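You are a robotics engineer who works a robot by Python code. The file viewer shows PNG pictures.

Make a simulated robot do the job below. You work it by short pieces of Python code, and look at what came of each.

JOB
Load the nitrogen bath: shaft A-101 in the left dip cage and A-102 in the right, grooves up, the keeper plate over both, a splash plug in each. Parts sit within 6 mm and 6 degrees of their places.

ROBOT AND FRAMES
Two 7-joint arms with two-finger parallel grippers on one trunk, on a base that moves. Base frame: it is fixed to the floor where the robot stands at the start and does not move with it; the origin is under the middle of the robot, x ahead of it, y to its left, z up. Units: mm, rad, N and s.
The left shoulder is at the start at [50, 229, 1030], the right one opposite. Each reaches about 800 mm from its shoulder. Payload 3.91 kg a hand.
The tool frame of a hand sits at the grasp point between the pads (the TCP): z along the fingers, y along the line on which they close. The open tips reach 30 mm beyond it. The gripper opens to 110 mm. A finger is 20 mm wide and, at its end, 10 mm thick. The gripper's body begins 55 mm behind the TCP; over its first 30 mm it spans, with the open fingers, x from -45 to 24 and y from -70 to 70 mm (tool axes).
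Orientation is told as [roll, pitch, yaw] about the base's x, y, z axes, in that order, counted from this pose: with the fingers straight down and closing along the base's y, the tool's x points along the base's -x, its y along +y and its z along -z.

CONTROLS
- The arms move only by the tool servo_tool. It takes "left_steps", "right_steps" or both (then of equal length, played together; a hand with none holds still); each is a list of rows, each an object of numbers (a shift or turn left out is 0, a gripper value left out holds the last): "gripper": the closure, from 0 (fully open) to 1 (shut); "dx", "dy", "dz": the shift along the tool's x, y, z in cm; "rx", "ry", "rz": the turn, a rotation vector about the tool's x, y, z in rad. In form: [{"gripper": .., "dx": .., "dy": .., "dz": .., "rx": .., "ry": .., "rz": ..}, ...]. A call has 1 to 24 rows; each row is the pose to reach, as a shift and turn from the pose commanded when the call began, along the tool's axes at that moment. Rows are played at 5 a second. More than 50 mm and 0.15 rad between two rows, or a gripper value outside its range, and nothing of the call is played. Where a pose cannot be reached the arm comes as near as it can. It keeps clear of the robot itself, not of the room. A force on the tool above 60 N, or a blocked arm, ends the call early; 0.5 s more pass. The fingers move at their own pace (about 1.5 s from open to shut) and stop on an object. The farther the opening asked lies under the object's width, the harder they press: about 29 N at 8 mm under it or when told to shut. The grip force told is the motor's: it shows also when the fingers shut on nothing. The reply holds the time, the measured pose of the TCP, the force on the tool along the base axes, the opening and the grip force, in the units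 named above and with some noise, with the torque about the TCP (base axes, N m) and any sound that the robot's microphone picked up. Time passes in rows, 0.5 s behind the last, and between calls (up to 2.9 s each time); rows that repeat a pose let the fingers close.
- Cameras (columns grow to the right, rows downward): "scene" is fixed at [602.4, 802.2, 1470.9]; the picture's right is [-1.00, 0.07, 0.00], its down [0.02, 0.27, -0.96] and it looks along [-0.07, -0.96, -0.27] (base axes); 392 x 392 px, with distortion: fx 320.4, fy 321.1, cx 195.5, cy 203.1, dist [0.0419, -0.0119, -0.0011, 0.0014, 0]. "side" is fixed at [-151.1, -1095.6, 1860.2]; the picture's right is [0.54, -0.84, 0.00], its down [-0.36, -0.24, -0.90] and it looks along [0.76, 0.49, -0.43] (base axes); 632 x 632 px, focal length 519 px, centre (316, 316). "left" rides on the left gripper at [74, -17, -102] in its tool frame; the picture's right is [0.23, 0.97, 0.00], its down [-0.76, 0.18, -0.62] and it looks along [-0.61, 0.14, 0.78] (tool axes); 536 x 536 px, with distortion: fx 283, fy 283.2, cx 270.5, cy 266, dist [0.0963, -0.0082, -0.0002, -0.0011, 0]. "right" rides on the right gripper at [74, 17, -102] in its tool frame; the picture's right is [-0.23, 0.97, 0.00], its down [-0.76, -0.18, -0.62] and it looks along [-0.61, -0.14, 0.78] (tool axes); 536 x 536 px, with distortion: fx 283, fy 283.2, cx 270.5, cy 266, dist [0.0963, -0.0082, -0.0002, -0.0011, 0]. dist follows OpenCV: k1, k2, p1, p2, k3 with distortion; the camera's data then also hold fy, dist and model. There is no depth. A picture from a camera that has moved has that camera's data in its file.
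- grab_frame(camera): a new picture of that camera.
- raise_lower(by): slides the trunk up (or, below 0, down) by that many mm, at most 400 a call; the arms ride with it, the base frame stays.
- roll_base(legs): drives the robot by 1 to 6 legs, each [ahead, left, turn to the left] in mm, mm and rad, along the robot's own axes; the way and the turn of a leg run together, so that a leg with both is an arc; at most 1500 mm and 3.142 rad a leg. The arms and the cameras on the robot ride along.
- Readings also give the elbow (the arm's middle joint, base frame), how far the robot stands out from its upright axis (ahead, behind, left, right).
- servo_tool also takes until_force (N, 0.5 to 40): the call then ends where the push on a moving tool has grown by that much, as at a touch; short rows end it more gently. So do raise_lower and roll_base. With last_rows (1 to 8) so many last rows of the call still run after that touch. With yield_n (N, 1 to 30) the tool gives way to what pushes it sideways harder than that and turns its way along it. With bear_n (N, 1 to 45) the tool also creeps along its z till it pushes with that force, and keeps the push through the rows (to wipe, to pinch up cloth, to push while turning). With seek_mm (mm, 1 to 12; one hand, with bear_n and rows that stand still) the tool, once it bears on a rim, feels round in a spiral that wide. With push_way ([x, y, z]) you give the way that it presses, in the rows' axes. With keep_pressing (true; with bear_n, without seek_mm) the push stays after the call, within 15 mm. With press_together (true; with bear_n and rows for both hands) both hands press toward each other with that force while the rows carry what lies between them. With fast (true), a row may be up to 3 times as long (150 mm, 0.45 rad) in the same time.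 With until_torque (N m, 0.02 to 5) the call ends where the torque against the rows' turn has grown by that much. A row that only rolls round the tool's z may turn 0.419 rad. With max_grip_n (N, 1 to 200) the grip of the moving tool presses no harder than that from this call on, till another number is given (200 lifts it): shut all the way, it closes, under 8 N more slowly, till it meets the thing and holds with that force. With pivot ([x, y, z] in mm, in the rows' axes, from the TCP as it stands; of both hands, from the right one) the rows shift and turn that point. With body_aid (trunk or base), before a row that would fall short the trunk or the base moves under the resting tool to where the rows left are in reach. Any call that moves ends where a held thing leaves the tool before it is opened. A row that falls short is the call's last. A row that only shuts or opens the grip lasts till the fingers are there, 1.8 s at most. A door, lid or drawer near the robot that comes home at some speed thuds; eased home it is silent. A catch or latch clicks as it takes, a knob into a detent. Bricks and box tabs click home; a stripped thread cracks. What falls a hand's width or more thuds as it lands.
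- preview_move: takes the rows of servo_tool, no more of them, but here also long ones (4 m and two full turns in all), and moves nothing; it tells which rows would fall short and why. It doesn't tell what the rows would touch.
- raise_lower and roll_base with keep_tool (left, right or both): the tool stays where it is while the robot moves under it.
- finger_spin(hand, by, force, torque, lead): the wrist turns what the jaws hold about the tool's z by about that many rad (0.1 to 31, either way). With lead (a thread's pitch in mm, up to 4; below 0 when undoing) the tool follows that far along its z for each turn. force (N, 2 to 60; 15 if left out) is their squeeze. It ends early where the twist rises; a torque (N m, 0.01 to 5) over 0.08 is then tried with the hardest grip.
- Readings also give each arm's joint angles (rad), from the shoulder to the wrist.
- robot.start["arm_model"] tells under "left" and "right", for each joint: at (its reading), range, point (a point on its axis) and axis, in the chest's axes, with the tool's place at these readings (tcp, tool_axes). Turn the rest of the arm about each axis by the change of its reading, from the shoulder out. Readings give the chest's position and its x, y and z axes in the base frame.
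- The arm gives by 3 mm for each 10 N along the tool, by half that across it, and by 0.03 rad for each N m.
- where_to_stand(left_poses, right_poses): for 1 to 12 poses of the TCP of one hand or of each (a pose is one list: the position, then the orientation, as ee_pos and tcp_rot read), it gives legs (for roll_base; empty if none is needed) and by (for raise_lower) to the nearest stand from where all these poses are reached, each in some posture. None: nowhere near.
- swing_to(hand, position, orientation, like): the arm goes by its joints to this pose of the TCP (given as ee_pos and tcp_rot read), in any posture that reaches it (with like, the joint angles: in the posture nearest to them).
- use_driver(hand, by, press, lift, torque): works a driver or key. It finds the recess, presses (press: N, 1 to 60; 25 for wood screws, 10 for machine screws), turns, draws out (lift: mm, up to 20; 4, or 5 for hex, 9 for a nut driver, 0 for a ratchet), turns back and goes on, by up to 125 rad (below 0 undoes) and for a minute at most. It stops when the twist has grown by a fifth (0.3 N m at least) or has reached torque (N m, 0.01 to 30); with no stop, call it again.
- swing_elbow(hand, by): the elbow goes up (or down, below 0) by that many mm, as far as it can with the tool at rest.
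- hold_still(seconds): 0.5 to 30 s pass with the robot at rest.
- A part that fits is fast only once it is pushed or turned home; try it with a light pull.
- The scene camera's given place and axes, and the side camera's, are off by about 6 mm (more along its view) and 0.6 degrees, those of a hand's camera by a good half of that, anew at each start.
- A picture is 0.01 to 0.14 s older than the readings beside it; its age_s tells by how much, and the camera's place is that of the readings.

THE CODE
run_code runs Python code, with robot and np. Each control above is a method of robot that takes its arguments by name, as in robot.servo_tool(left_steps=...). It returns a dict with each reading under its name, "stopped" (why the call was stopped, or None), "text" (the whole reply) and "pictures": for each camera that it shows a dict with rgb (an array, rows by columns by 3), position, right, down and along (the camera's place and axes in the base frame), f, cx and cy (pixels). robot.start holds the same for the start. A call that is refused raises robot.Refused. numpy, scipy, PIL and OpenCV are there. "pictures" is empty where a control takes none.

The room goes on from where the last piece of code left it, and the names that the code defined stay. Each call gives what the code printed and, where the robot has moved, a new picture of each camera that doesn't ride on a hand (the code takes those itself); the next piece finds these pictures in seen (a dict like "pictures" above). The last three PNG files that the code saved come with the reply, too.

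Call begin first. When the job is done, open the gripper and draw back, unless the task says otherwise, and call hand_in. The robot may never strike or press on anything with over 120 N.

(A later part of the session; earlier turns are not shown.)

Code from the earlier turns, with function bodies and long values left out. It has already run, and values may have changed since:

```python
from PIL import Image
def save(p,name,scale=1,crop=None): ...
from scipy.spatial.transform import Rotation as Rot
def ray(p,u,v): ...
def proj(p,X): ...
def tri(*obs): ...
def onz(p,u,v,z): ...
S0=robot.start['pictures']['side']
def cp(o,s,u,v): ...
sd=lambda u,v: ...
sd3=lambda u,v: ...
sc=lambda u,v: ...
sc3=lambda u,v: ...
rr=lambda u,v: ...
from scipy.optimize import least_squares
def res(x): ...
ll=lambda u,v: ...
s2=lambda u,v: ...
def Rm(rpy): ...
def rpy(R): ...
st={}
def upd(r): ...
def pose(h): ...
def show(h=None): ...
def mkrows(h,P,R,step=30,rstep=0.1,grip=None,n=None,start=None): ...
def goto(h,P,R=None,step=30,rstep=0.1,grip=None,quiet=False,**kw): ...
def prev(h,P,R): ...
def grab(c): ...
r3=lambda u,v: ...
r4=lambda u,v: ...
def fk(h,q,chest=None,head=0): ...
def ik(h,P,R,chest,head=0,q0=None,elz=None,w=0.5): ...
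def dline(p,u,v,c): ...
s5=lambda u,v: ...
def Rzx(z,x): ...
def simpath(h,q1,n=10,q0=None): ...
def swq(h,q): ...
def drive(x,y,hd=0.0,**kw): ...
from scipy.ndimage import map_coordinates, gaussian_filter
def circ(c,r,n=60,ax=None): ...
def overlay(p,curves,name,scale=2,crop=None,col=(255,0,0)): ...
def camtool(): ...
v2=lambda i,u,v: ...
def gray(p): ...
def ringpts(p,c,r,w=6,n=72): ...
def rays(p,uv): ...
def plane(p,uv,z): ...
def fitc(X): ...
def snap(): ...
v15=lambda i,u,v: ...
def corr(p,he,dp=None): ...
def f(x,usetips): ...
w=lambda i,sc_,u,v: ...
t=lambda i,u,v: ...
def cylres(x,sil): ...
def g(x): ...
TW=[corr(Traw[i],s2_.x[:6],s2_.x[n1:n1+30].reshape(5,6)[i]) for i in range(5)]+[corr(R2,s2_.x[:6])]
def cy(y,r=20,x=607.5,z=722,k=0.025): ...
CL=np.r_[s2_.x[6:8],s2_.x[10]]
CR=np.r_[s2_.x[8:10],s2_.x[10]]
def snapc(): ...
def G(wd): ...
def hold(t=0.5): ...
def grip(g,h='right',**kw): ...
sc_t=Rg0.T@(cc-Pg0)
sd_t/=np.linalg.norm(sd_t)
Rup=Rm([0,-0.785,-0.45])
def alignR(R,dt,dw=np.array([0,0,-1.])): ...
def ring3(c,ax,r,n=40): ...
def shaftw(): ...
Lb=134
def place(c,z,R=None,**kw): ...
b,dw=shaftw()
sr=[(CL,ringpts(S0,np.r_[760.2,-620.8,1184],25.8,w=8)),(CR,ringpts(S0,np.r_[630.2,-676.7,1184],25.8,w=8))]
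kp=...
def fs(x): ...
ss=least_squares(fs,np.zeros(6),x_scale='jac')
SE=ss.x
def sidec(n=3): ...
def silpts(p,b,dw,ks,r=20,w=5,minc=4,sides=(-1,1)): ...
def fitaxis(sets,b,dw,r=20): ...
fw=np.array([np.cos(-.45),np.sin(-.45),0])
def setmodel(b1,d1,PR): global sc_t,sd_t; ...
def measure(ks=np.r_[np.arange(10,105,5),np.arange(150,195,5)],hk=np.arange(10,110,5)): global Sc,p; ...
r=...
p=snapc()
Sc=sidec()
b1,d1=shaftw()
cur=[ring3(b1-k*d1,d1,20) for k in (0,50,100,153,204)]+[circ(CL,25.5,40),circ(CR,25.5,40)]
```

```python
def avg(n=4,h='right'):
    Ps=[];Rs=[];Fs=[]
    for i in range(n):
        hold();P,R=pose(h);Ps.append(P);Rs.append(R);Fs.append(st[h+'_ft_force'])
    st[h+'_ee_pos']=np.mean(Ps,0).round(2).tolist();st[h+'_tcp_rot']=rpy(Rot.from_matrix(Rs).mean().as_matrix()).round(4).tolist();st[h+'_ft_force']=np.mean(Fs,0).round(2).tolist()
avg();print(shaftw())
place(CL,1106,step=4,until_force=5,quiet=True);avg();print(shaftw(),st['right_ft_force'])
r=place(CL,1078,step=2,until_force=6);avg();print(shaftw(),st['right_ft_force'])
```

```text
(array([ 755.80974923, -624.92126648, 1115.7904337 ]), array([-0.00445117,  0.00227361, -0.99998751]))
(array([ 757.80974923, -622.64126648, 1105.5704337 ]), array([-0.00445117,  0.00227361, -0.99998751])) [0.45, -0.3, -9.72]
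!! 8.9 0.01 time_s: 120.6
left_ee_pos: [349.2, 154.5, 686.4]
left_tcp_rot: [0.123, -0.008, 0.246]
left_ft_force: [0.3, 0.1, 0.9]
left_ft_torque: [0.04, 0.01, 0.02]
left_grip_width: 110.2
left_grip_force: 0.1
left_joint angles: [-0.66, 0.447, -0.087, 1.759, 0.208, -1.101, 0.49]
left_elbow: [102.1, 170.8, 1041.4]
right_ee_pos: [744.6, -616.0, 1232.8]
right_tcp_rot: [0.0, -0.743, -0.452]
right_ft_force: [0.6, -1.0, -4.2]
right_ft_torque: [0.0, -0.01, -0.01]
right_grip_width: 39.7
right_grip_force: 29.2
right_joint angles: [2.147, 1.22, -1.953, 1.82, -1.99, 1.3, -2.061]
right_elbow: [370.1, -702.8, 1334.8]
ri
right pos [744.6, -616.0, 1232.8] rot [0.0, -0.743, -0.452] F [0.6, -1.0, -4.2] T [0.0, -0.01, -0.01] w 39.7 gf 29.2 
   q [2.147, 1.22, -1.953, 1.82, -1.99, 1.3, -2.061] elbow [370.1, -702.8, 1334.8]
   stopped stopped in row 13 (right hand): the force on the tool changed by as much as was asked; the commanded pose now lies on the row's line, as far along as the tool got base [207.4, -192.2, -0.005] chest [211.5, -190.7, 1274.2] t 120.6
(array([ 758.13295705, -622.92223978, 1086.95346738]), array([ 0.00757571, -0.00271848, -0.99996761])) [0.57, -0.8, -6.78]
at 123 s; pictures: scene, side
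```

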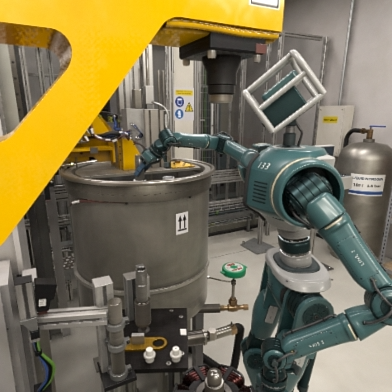

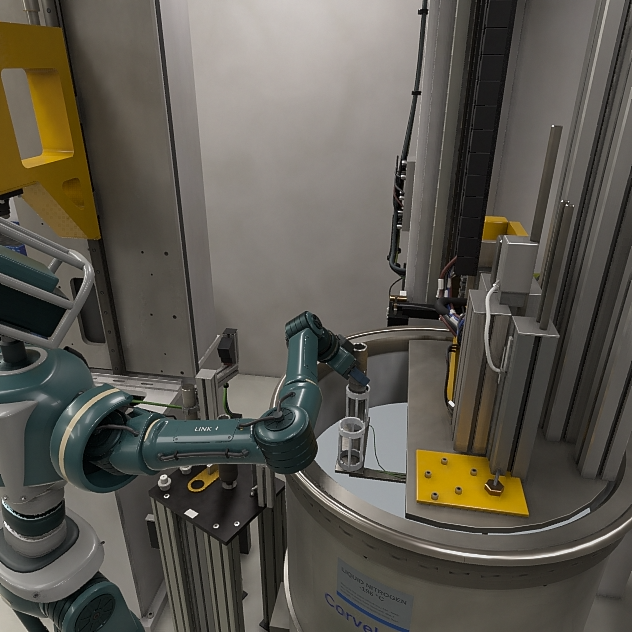

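```python
def rel(v,h='right',step=5,grip=None,**kw):
    P,R=pose(h);return goto(h,P+np.array(v,float),R,step=step,grip=grip,**kw)
rel([0,0,-1.2],step=1);hold();print(st['right_ft_force'])
upd(robot.servo_tool(right_steps=[{'gripper':G(w_)} for w_ in (36,40,44,50,60,70,70)]));hold();show('right')
p=snapc();save(p,'o.png',1.5,(0,0,536,360))
P,R=pose('right');goto('right',P-70*R[:,2],R,step=10,until_force=6)
p=snapc();save(p,'o2.png',2,(0,0,536,360))
```

```text
right pos [744.9, -615.7, 1232.8] rot [-0.004, -0.74, -0.448] F [-0.7, -0.8, -6.3] T [-0.02, 0.17, -0.03] w 39.7 gf 29.4 
   q [2.145, 1.216, -1.953, 1.819, -1.988, 1.304, -2.063] elbow [367.9, -702.1, 1336.4]
   stopped None base [207.4, -192.2, -0.005] chest [211.5, -190.9, 1274.3] t 123.1
[-0.2, -0.4, -6.0]
right pos [745.2, -615.4, 1230.6] rot [-0.004, -0.744, -0.448] F [1.1, -0.4, -0.1] T [0.0, -0.01, 0.0] w 69.2 gf 0.0 
   q [2.14, 1.22, -1.953, 1.82, -1.998, 1.293, -2.061] elbow [368.7, -703.5, 1335.4]
   stopped None base [207.4, -192.2, -0.005] chest [211.0, -190.8, 1275.1] t 127.2
right pos [701.9, -594.7, 1282.2] rot [-0.004, -0.744, -0.446] F [0.1, 0.7, -0.1] T [-0.01, 0.01, 0.0] w 69.2 gf 0.0 
   q [2.248, 1.257, -1.866, 1.943, -1.92, 1.484, -2.056] elbow [352.0, -705.3, 1343.4]
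   stopped None base [207.4, -192.2, -0.005] chest [211.1, -190.7, 1275.1] t 131.0
at 132 s; pictures: scene, side, o.png, o2.png
```

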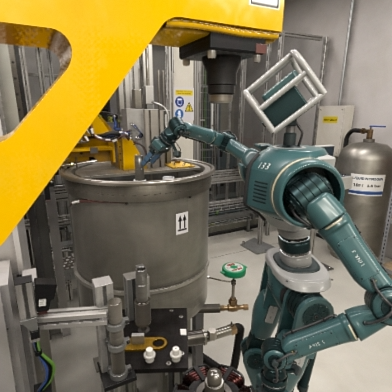

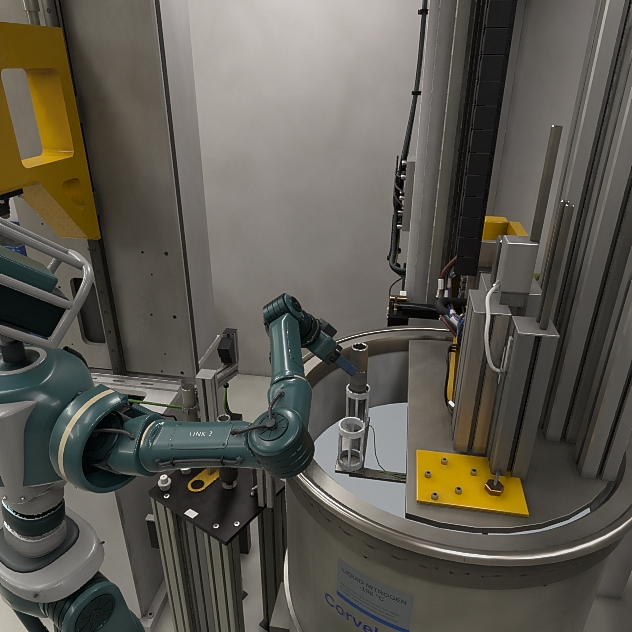

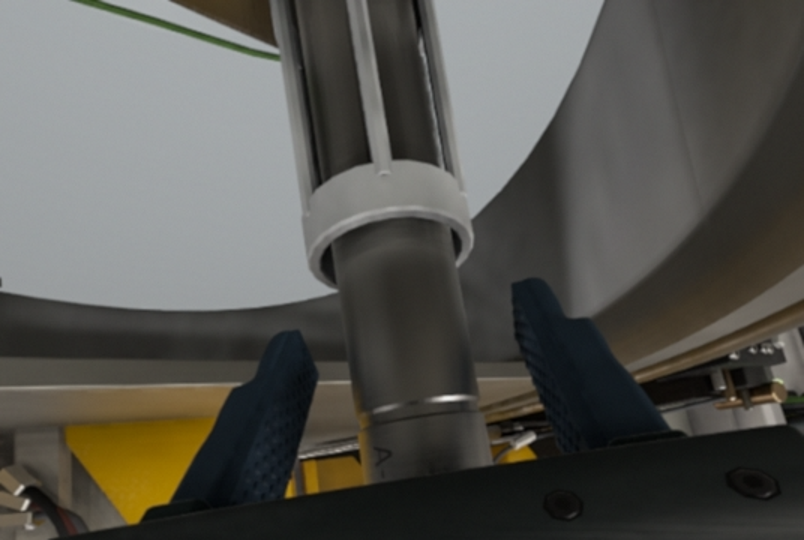

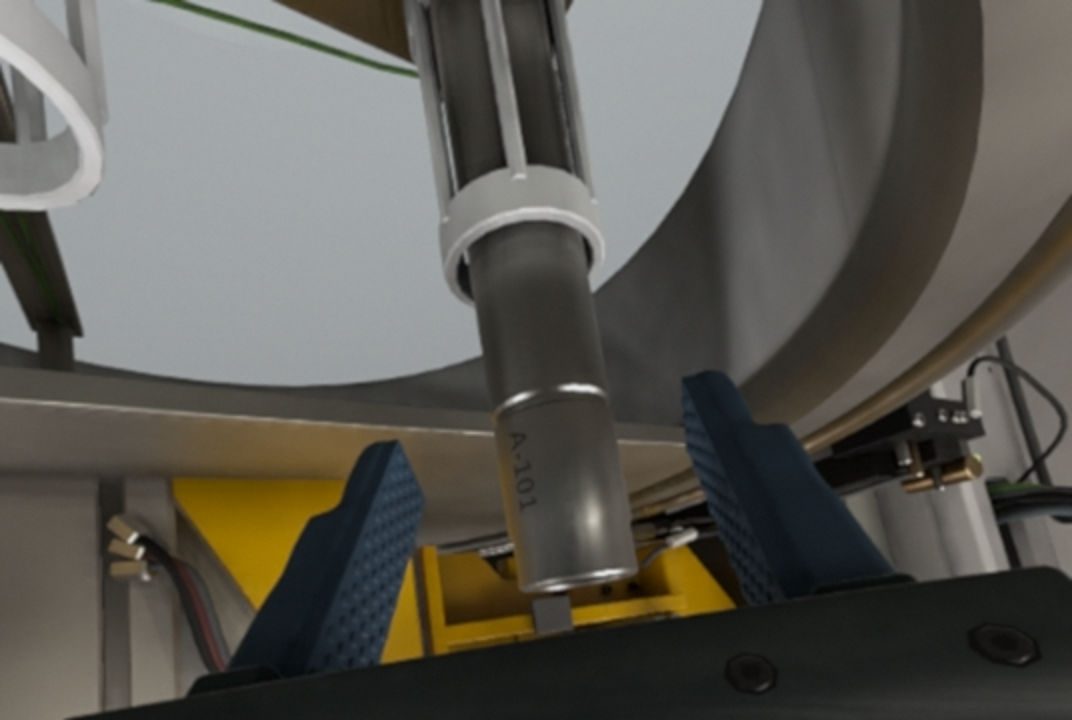

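```python
pA=p
goto('right',[650,-510,1380],[0,-0.7,-0.4],quiet=True)
drive(110,-20)
upd(robot.raise_lower(by=float(1032-st['chest position'][2])))
goto('right',[620,-240,1020],[0,-0.5,0.1],grip=G(80))
U=[snapc()];save(U[-1],'r1.png',2.2,(0,0,536,360))
goto('right',[700,-170,1030],[0,-0.3,-1.2])
U.append(snapc());save(U[-1],'r2.png',2.2,(0,0,536,360))
```

```text
right pos [549.5, -339.9, 1380.9] rot [0.008, -0.701, -0.403] F [0.8, 0.3, -0.1] T [-0.01, -0.05, 0.0] w 69.2 gf 0.0 
   q [2.431, 1.068, -1.724, 1.95, -1.635, 1.745, -1.967] elbow [272.6, -511.4, 1402.7]
   stopped None base [114.3, -16.2, -0.005] chest [111.1, -19.4, 1276.6] t 135.2
right pos [618.8, -240.3, 1018.2] rot [0.0, -0.501, 0.104] F [0.3, 0.0, -0.6] T [-0.01, -0.01, 0.02] w 79.3 gf 0.0 
   q [2.114, 0.902, -1.761, 1.85, -1.559, 1.374, -2.292] elbow [337.5, -480.8, 1135.4]
   stopped None base [114.1, -15.8, -0.005] chest [110.2, -17.1, 1031.5] t 140.5
right pos [700.6, -170.5, 1029.9] rot [0.0, -0.301, -1.2] F [0.1, -0.6, -0.4] T [-0.05, -0.03, 0.02] w 79.3 gf 0.0 
   q [2.03, 0.197, -1.852, 0.909, -1.398, 1.792, -1.314] elbow [438.1, -289.4, 1164.5]
   stopped None base [114.2, -15.8, -0.005] chest [109.9, -20.7, 1030.2] t 144.2
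at 145 s; pictures: scene, side, r1.png, r2.png
```

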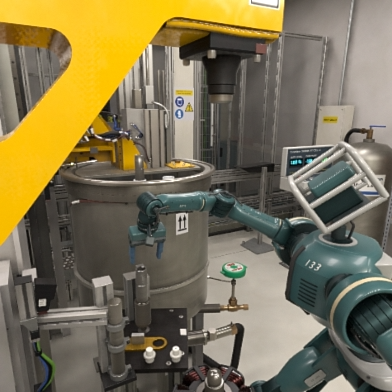

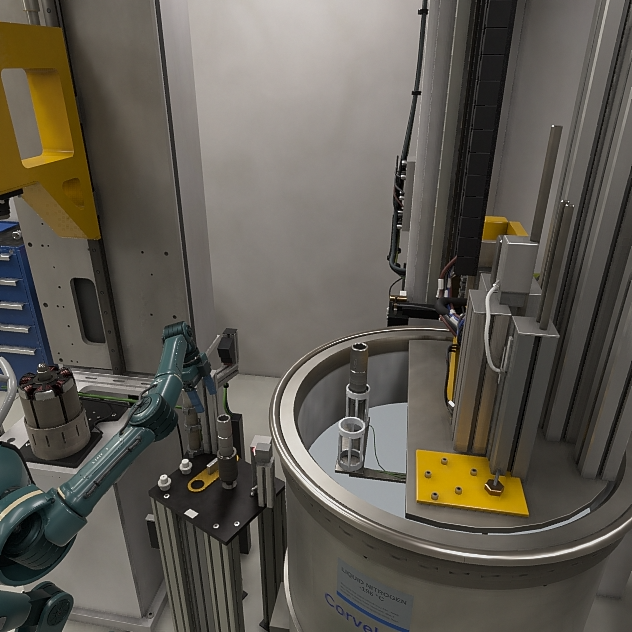

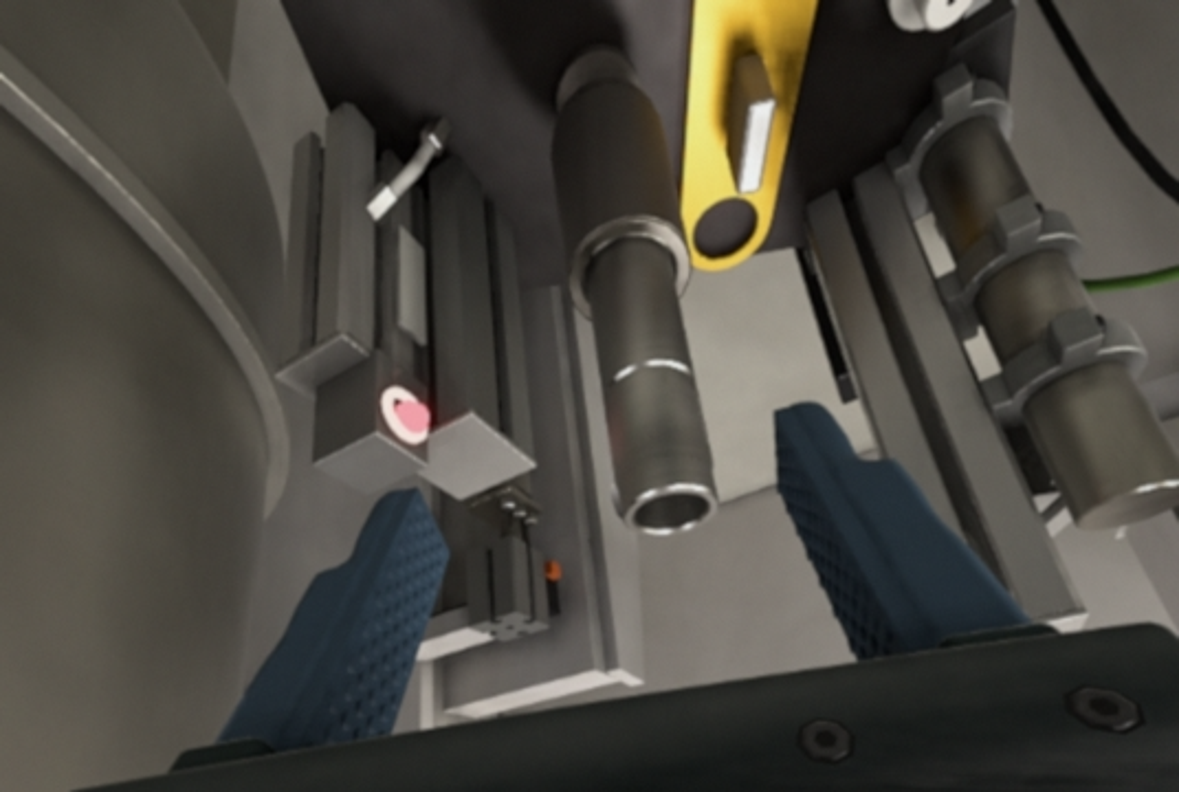

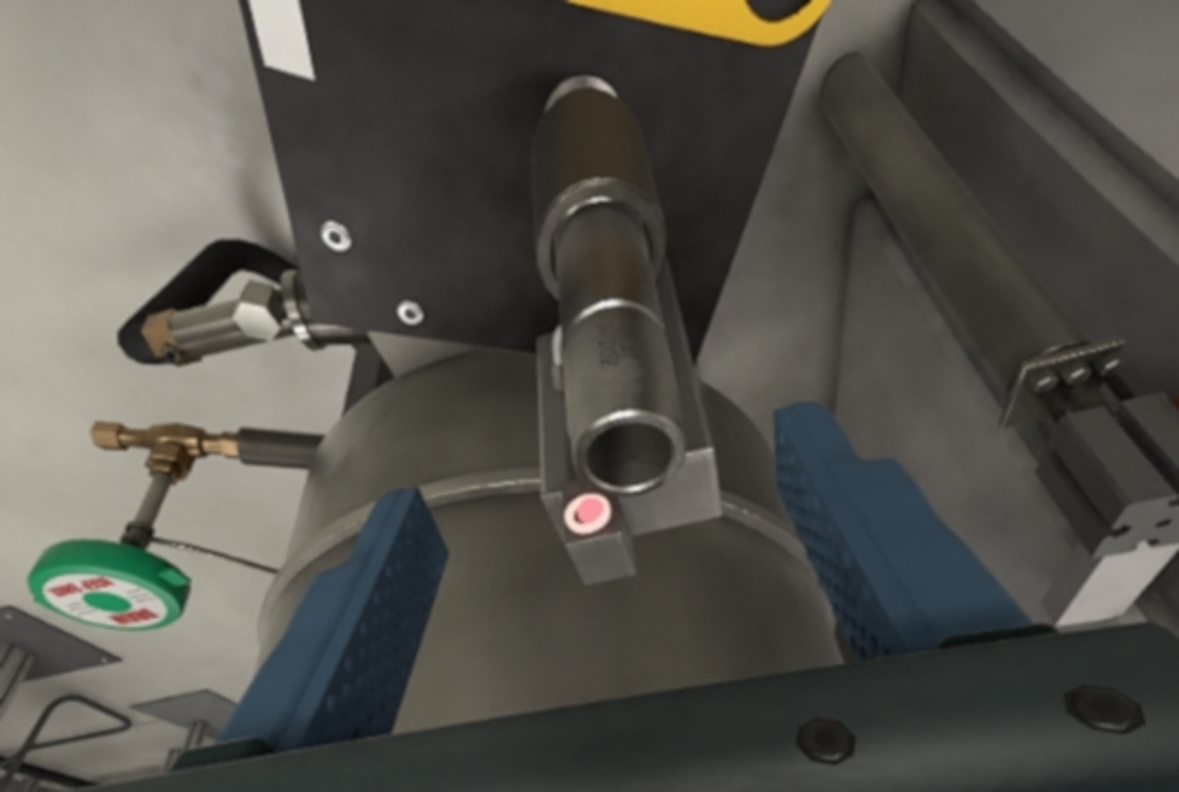

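```python
u_=lambda i,u,v:(U[i],)+cp((0,0),2.2,u,v)
top=tri(u_(0,671,509),u_(1,628,452),(TW[5],)+cp((0,0),2.2,634,498));print(top)
print('collar',tri(u_(0,632,272),u_(1,601,240)))
tp=top[0];dz_=np.array([0,0,-1.]);b2=tp+[0,0,-204];d2=dz_
for it in range(2):
    b2,d2=fitaxis([(silpts(q,b2,d2,np.arange(100,198,5),w=3),0.4) for q in (U[0],U[1],TW[5])],b2,d2)
print(b2,d2,b2-204*d2)
im=Image.fromarray(U[1]['rgb']).crop((255,130,310,190)).resize((660,720),Image.LANCZOS).rotate(90,expand=True);im=Image.fromarray(np.clip((np.array(im).astype(float)-40)*2.5,0,255).astype(np.uint8));im.save('o.png')
overlay(U[1],[ring3(b2-k*d2,d2,20) for k in (100,153,204)],'o2.png',4,(220,60,340,240));
```

```text
(array([ 722.2, -213.9,  951.1]), [1.5, 0.7, 1.3])
collar (array([ 723.5, -212.4,  822.3]), [1.4, 1.4])
fit [ 0.808 -0.795  0.001  0.004 -0.282  0.121  0.375] rms 1.32 [37, 35, 29]
fit [-0.285  0.37  -0.002  0.004 -0.317  0.205  0.74 ] rms 1.34 [40, 38, 29]
[ 722.72327371 -214.32481478  747.1       ] [-8.09203217e-04  7.40776464e-03 -9.99972235e-01] [ 722.88835117 -215.83599877  951.09433588]
at 145 s; pictures: o.png, o2.png
```

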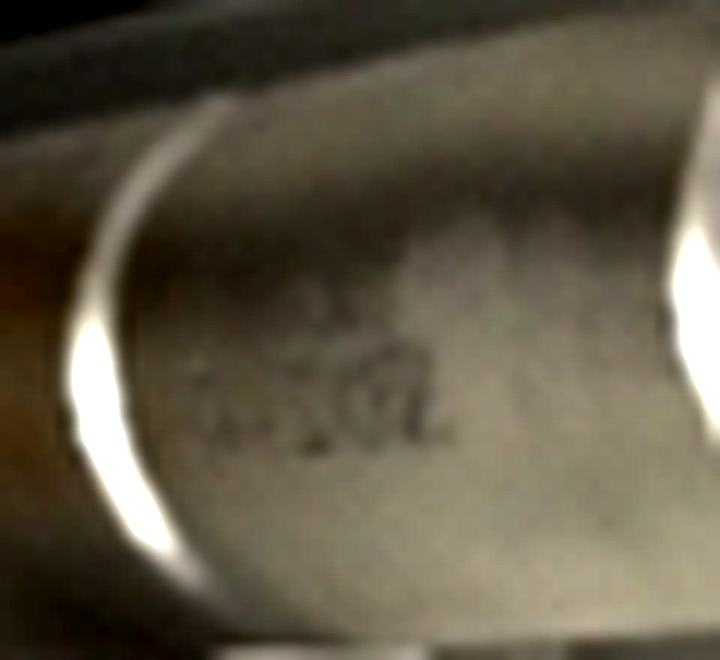

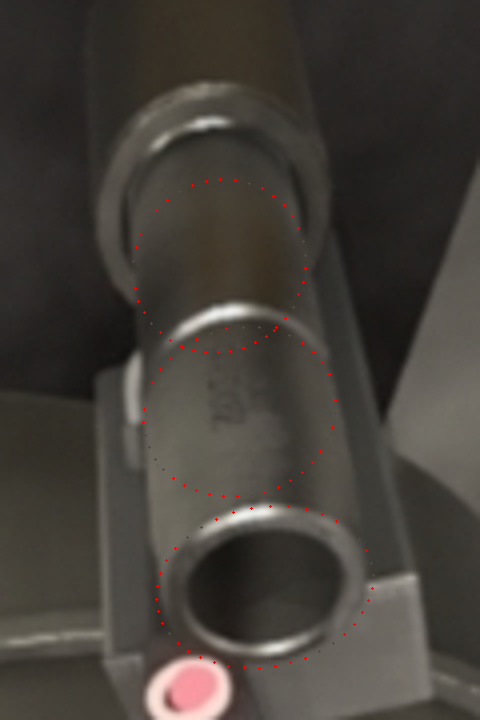

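```python
RB=Rm([0,-0.76,-0.3]);cB=np.array([722.7,-214.8,952-42.]);PB=cB-9*RB[:,2]
goto('right',[650,-190,1020],[0,-0.6,-0.4],quiet=True)
goto('right',PB-65*RB[:,2],RB,grip=G(72),step=15)
p=snapc();b2=np.array([722.7,-214.8,748]);d2=dz_
for it in range(2):
    b2,d2=fitaxis([(silpts(q,b2,d2,np.arange(100,198,5),w=3),sg) for q,sg in ((p,0.25),(U[0],.6),(U[1],.5))],b2,d2)
print(b2,d2,b2-162*d2)
overlay(p,[ring3(b2-k*d2,d2,20) for k in (100,153,204)],'o2.png',2,(0,0,536,360));
```

```text
right pos [674.9, -199.0, 963.4] rot [-0.003, -0.76, -0.301] F [0.2, 0.5, -0.2] T [0.03, -0.01, -0.02] w 71.6 gf 0.1 
   q [2.059, 0.621, -1.967, 1.822, -1.986, 1.318, -1.574] elbow [395.2, -412.6, 1147.0]
   stopped None base [114.1, -15.8, -0.005] chest [109.3, -19.2, 1030.0] t 148.3
fit [-1.143 -0.504 -0.009 -0.002  0.479 -0.213  0.146] rms 1.72 [40, 40, 37]
fit [-0.352  0.053 -0.003  0.     0.471 -0.207  0.179] rms 1.65 [40, 40, 38]
[ 721.20461899 -215.25127301  748.        ] [-0.01190747 -0.0013392  -0.99992821] [ 723.1336287  -215.03432188  909.9883695 ]
at 149 s; pictures: scene, side, o2.png
```

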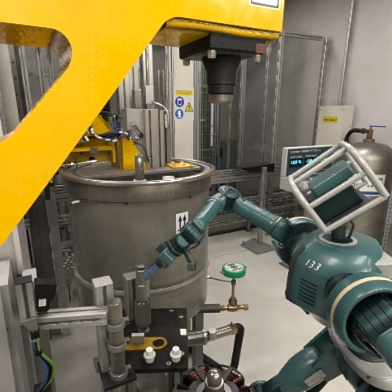

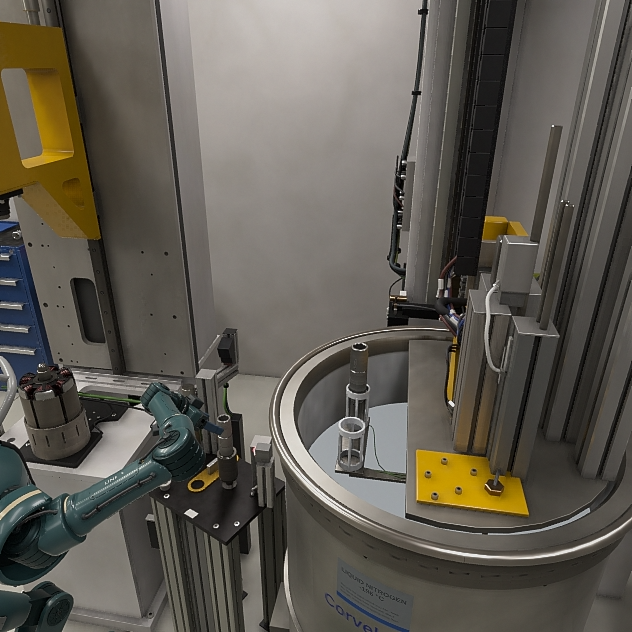

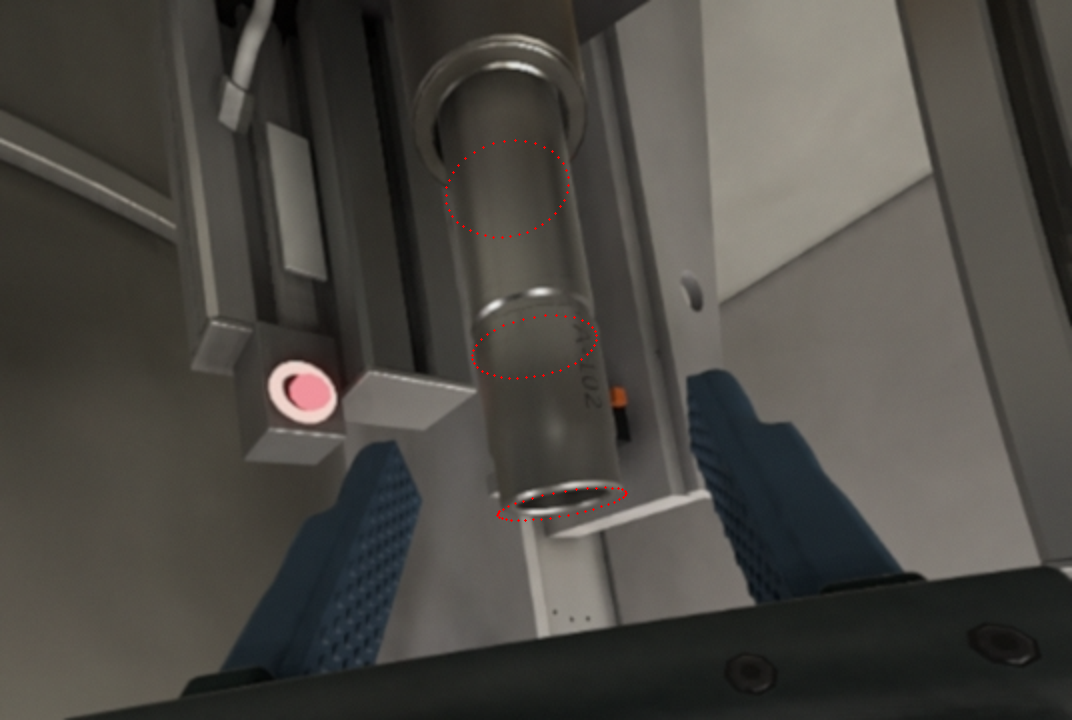

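```python
cB=np.array([723.,-215.,910.]);PB=cB-9*RB[:,2]
goto('right',PB-20*RB[:,2],RB,step=8,until_force=6,quiet=True)
goto('right',PB,RB,step=5,until_force=6)
upd(robot.servo_tool(right_steps=[{'gripper':G(56)},{'gripper':G(45)},{'gripper':G(41)},{'gripper':1.0},{'gripper':1.0}]));hold();show('right')
Pg0,Rg0=pose('right');Lb=162
sd_t=Rg0.T@dz_;sc_t=Rg0.T@(cB-Pg0);print(sd_t,sc_t)
rel([0,0,10],step=2);hold();show('right')
p=snapc();save(p,'o.png',1.5,(0,0,536,360))
```

```text
right pos [717.9, -212.0, 916.9] rot [-0.003, -0.758, -0.303] F [0.1, 0.1, -0.7] T [-0.01, 0.02, 0.0] w 71.6 gf 0.0 
   q [1.955, 0.581, -2.028, 1.667, -2.059, 1.187, -1.602] elbow [415.4, -403.4, 1123.6]
   stopped None base [114.2, -15.8, -0.005] chest [110.0, -17.9, 1031.1] t 152.6
right pos [717.9, -212.3, 916.8] rot [-0.001, -0.762, -0.306] F [-0.4, -1.2, -0.3] T [0.03, -0.02, 0.01] w 40.0 gf 29.5 
   q [1.955, 0.583, -2.026, 1.669, -2.059, 1.187, -1.602] elbow [415.4, -403.4, 1123.6]
   stopped None base [114.2, -15.8, -0.005] chest [110.0, -18.0, 1031.1] t 154.6
[0.69036974 0.00072346 0.72345636] [ 0.58784682 -1.02937677  8.83939023]
right pos [717.1, -212.0, 928.0] rot [-0.001, -0.764, -0.307] F [0.8, -1.7, 3.0] T [-0.01, -0.02, -0.03] w 40.0 gf 28.9 
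   q [1.972, 0.585, -2.016, 1.667, -2.042, 1.199, -1.618] elbow [409.4, -403.9, 1128.8]
   stopped None base [114.2, -15.8, -0.005] chest [109.9, -18.0, 1031.3] t 156.2
right pos [717.0, -212.0, 928.0] rot [-0.001, -0.764, -0.307] F [0.1, -1.0, 2.8] T [0.06, -0.04, 0.0] w 40.0 gf 29.0 
   q [1.972, 0.585, -2.016, 1.667, -2.042, 1.199, -1.618] elbow [409.4, -403.9, 1128.8]
   stopped None base [114.2, -15.8, -0.005] chest [109.9, -18.0, 1031.2] t 156.7
at 157 s; pictures: scene, side, o.png
```

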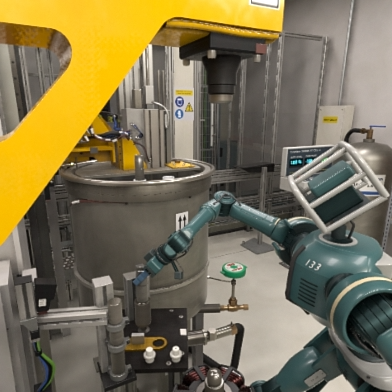

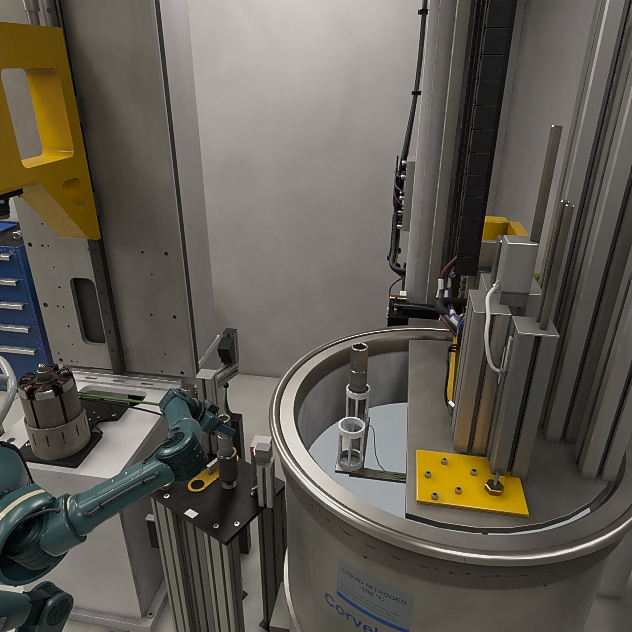

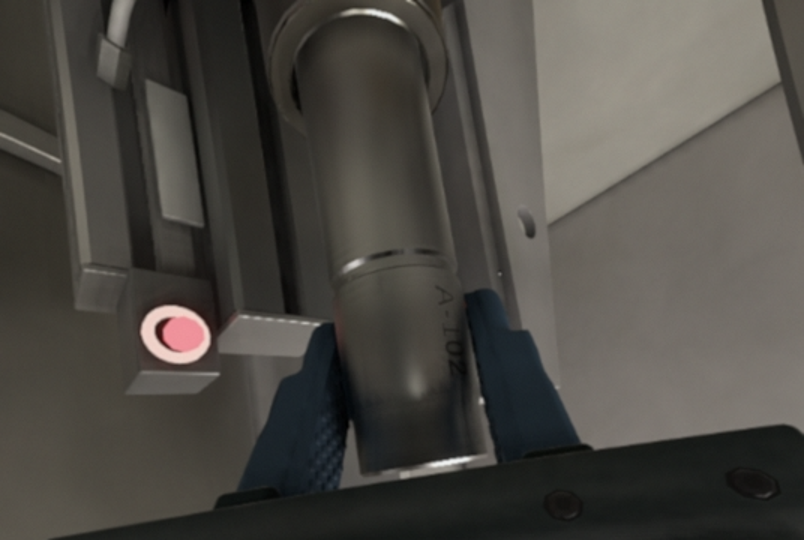

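```python
b1,d1=shaftw();print(b1,d1)
r=hold(1.5);print(r['text'][-900:])
Sc=sidec()
cur=[ring3(b1-k*d1,d1,20) for k in (100,149,204)]+[circ([723,-214.5,824],25)]
overlay(p,cur,'o.png',2,(0,0,536,360));overlay(Sc,cur,'o2.png',8,(190,390,270,500));
Cc=grab('scene');save(Cc,'o3.png',9,(110,250,180,345))
```

```text
[ 722.41910174 -214.80711796  759.2116905 ] [ 1.90648765e-03 -6.04400132e-04 -9.99998000e-01]
_ee_pos: [247.6, 326.3, 443.1]
left_tcp_rot: [0.121, -0.008, 0.247]
left_ft_force: [0.4, 0.8, -0.4]
left_mean force: [0.09, -0.02, 0.06]
left_ft_torque: [-0.01, 0.03, -0.02]
left_grip_width: 110.2
left_grip_force: 0.0
left_joint angles: [-0.658, 0.445, -0.087, 1.756, 0.206, -1.1, 0.489]
left_elbow: [2.0, 341.9, 800.1]
right_ee_pos: [717.0, -212.0, 928.0]
right_tcp_rot: [-0.001, -0.764, -0.307]
right_ft_force: [0.1, -1.7, 2.8]
right_mean force: [0.4, -1.11, 2.55]
right_ft_torque: [0.0, -0.07, -0.04]
right_grip_width: 40.0
right_grip_force: 29.0
right_joint angles: [1.972, 0.585, -2.016, 1.667, -2.042, 1.199, -1.618]
right_elbow: [409.3, -402.4, 1128.3]
trunk travel left (down, up): [-251.0, 252.0]
robot x, y, heading: [114.2, -15.8, -0.005]
stands out: [642.0, 295.0, 423.0, 456.0]
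chest position: [109.9, -18.0, 1031.1]
chest axes: [[1.0, 0.0, 0.0002], [0.0, 1.0, 0.0], [-0.0002, 0.0, 1.0]]
at 159 s; pictures: scene, side, o.png, o2.png, o3.png
```

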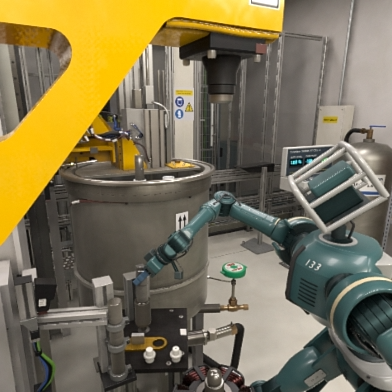

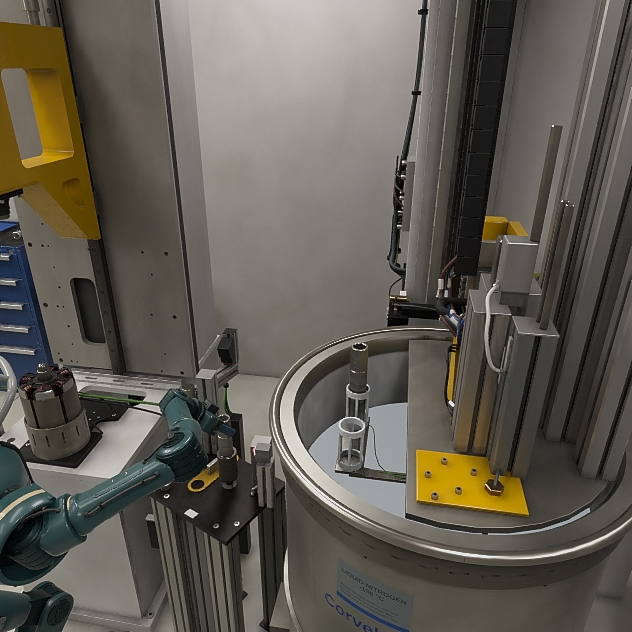

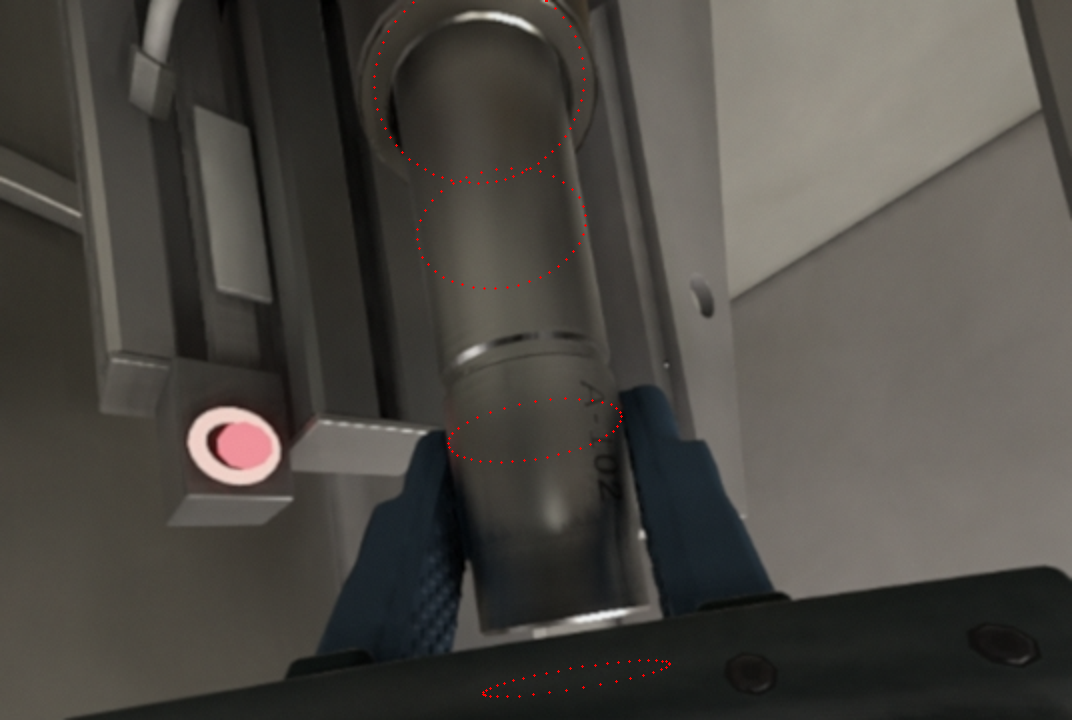

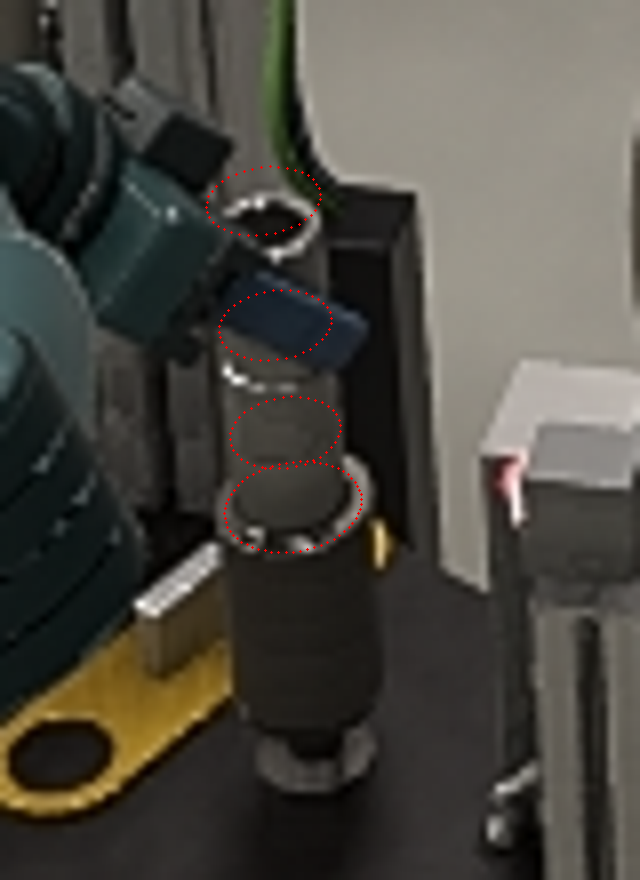

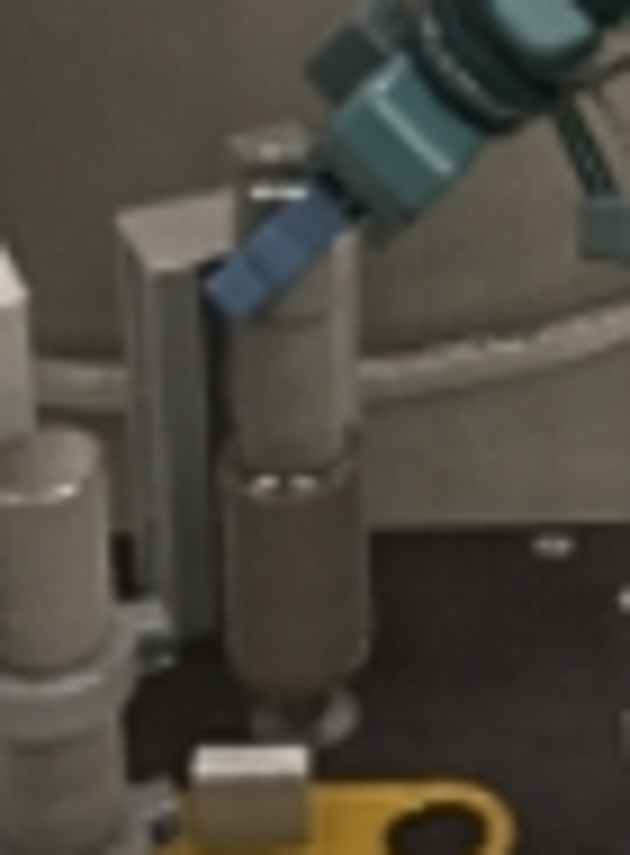

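```python
def step(v,h='right',**kw):
    P,R=pose(h);d=R.T@np.array(v,float)
    r=upd(robot.servo_tool(**{h+'_steps':[dict(dx=float(d[0]/10),dy=float(d[1]/10),dz=float(d[2]/10))]},**kw));return r
for i in range(4):
    r=step([0,0,1.5]);print(st['right_ee_pos'],st['right_ft_force'],st['right_ft_torque'],st['right_grip_width'],r['stopped'],[k for k in r if 'sound' in k])
    hold();print('   ',st['right_ee_pos'],st['right_mean force'])
    if st['right_ft_force'][2]<-18:break
p=snapc();b1,d1=shaftw()
overlay(p,[ring3(np.array([723,-214.8,z]),d1,20) for z in (897,952)],'o.png',2,(0,0,536,360));
```

```text
[716.9, -211.3, 928.1] [1.5, -1.3, -0.4] [-0.04, -0.09, -0.02] 40.0 None []
    [717.2, -211.6, 928.1] [0.72, -1.57, -0.39]
[716.8, -211.7, 928.1] [0.8, -0.9, -1.1] [0.03, -0.1, -0.03] 40.0 None []
    [717.6, -211.9, 928.8] [1.1, -0.97, -2.57]
[717.5, -211.9, 928.8] [1.1, -0.5, -4.7] [0.03, -0.17, -0.02] 40.0 None []
    [717.6, -212.1, 928.8] [1.55, -0.05, -5.04]
[717.3, -212.3, 928.8] [0.9, 0.7, -9.1] [0.07, -0.08, 0.03] 40.0 None []
    [717.3, -212.5, 927.5] [-0.06, 0.12, -9.74]
at 163 s; pictures: scene, side, o.png
```

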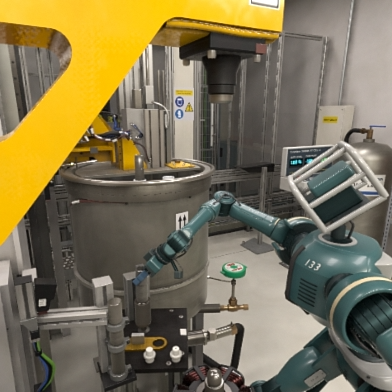

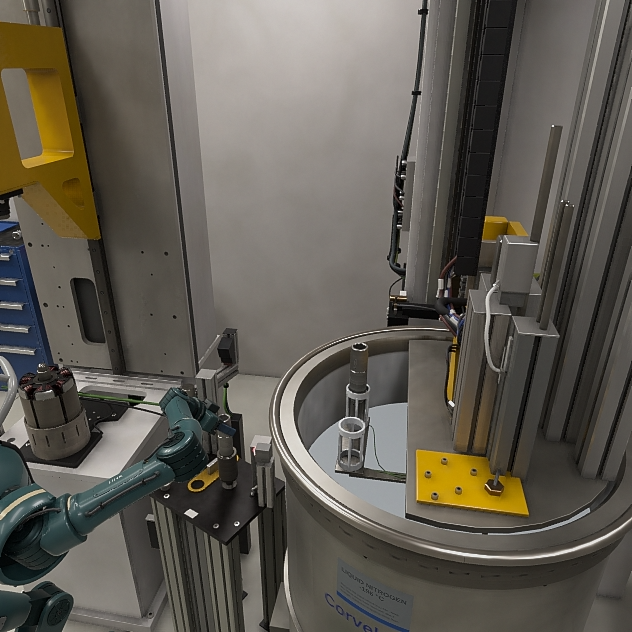

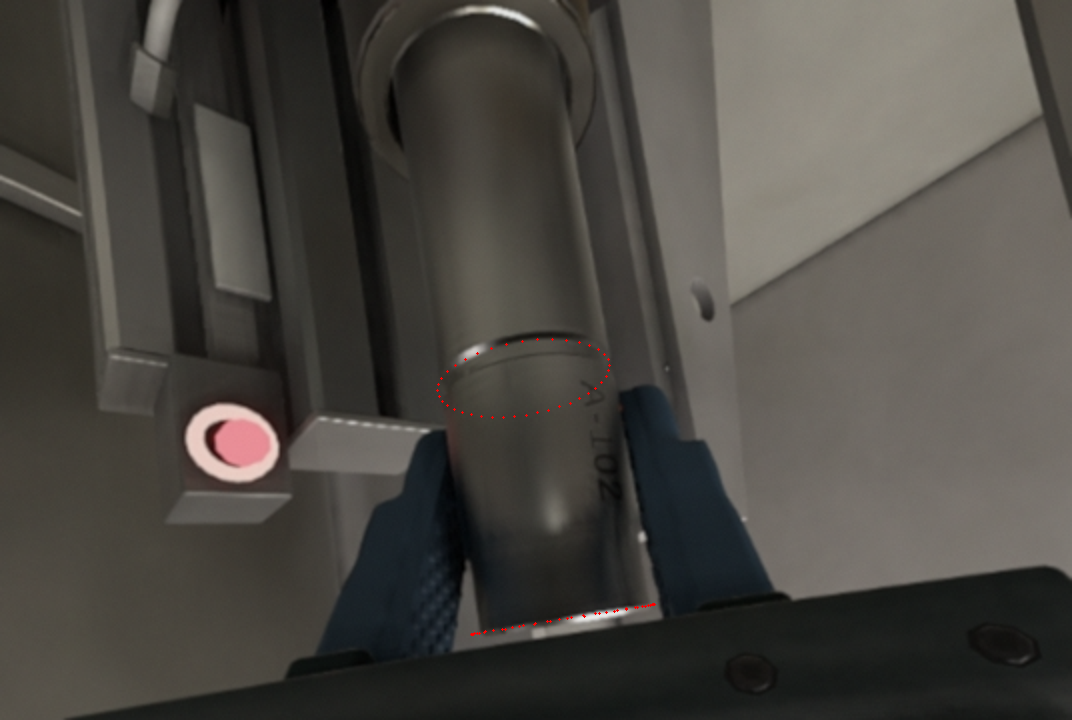

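```python
for i in range(4):
    r=step([0,0,1.5]);print(st['right_ee_pos'],st['right_ft_force'],st['right_ft_torque'],st['right_grip_width'],r['stopped'],[k for k in r if 'sound' in k])
    hold();print('   ',st['right_ee_pos'],st['right_mean force'])
    if st['right_ft_force'][2]<-16:break
p=snapc();b1,d1=shaftw()
overlay(p,[ring3(np.array([723,-214.8,z]),d1,20) for z in (897,952)],'o.png',2,(0,0,536,360));
```

```text
[718.4, -212.7, 930.0] [-0.2, 0.0, -9.3] [0.02, 0.07, -0.01] 40.0 None []
    [718.5, -213.0, 930.2] [0.04, 0.0, -9.78]
[717.9, -210.7, 931.8] [-0.3, -0.1, -10.5] [0.02, 0.04, 0.01] 40.0 None []
    [718.0, -211.4, 932.1] [-0.26, -0.1, -9.26]
[718.9, -211.8, 932.3] [0.9, 0.3, -8.7] [0.01, 0.05, 0.01] 40.0 None []
    [719.0, -211.8, 932.3] [0.09, 0.09, -9.73]
[718.2, -211.4, 934.3] [0.2, -0.9, -9.6] [0.02, 0.02, -0.04] 40.0 None []
    [718.3, -211.6, 934.3] [0.15, -0.23, -9.96]
at 168 s; pictures: scene, side, o.png
```

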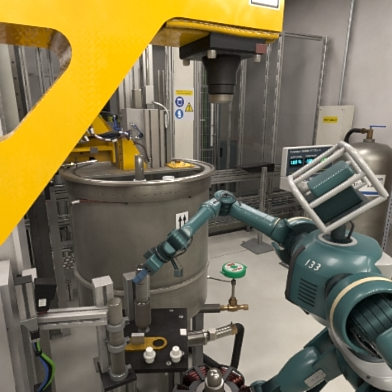

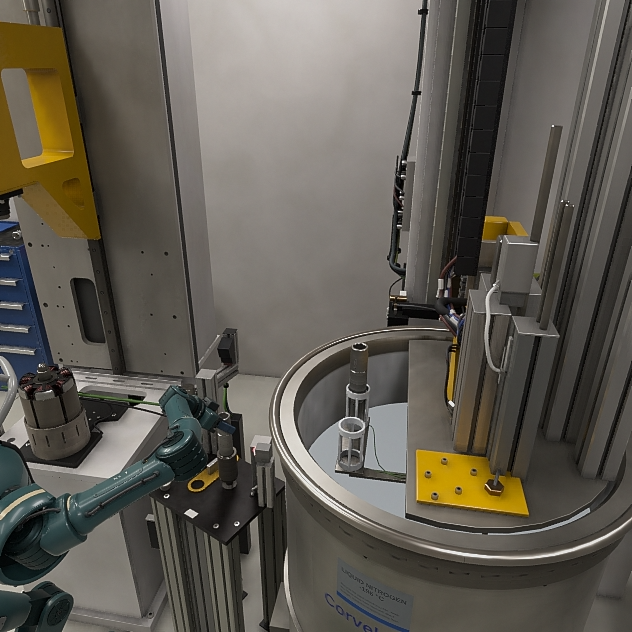

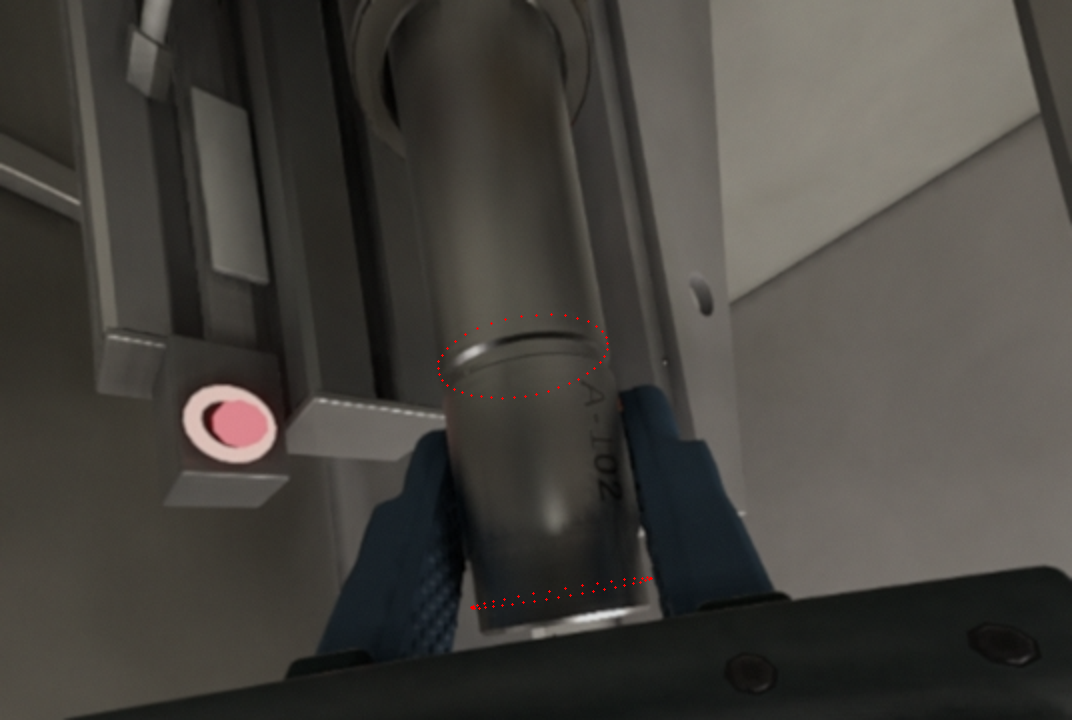

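```python
for i in range(12):
    r=step([0,0,-2.5]);print(st['right_ee_pos'],st['right_ft_force'],st['right_ft_torque'],st['right_grip_width'],r['stopped'])
    if st['right_ft_force'][2]>19 or st['right_ee_pos'][2]<912:break
hold();print('   ',st['right_ee_pos'],st['right_mean force'])
p=snapc();b1,d1=shaftw()
overlay(p,[ring3(np.array([723,-214.8,z]),d1,20) for z in (897,952)],'o.png',2,(0,0,536,360));
```

```text
[719.0, -211.4, 932.1] [0.2, 0.0, -10.8] [0.01, 0.08, 0.0] 40.0 None
[717.7, -212.3, 929.5] [-0.2, 0.4, -9.4] [-0.01, 0.04, 0.01] 40.0 None
[719.7, -212.3, 929.4] [-0.9, -0.2, -7.9] [-0.04, 0.06, 0.02] 40.0 None
[719.2, -211.8, 929.4] [-0.6, -1.4, -3.4] [0.05, 0.03, 0.01] 40.0 None
[718.6, -210.9, 927.3] [-0.4, -1.8, 5.3] [-0.05, 0.13, 0.0] 40.0 None
[717.9, -211.8, 927.2] [0.2, -1.0, 5.9] [-0.05, 0.06, 0.0] 40.0 None
[718.1, -212.0, 927.1] [-0.1, -2.5, 11.1] [-0.1, 0.15, -0.02] 40.0 None
[717.5, -211.6, 927.2] [0.0, -1.7, 13.4] [-0.2, 0.18, 0.0] 40.0 None
[717.9, -212.2, 927.0] [0.7, -1.1, 17.0] [-0.16, 0.12, -0.06] 40.0 None
[718.0, -212.2, 926.9] [1.6, -2.3, 20.6] [-0.19, 0.06, -0.09] 40.0 None
    [718.0, -212.1, 926.9] [1.22, -2.94, 20.55]
at 174 s; pictures: scene, side, o.png
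```

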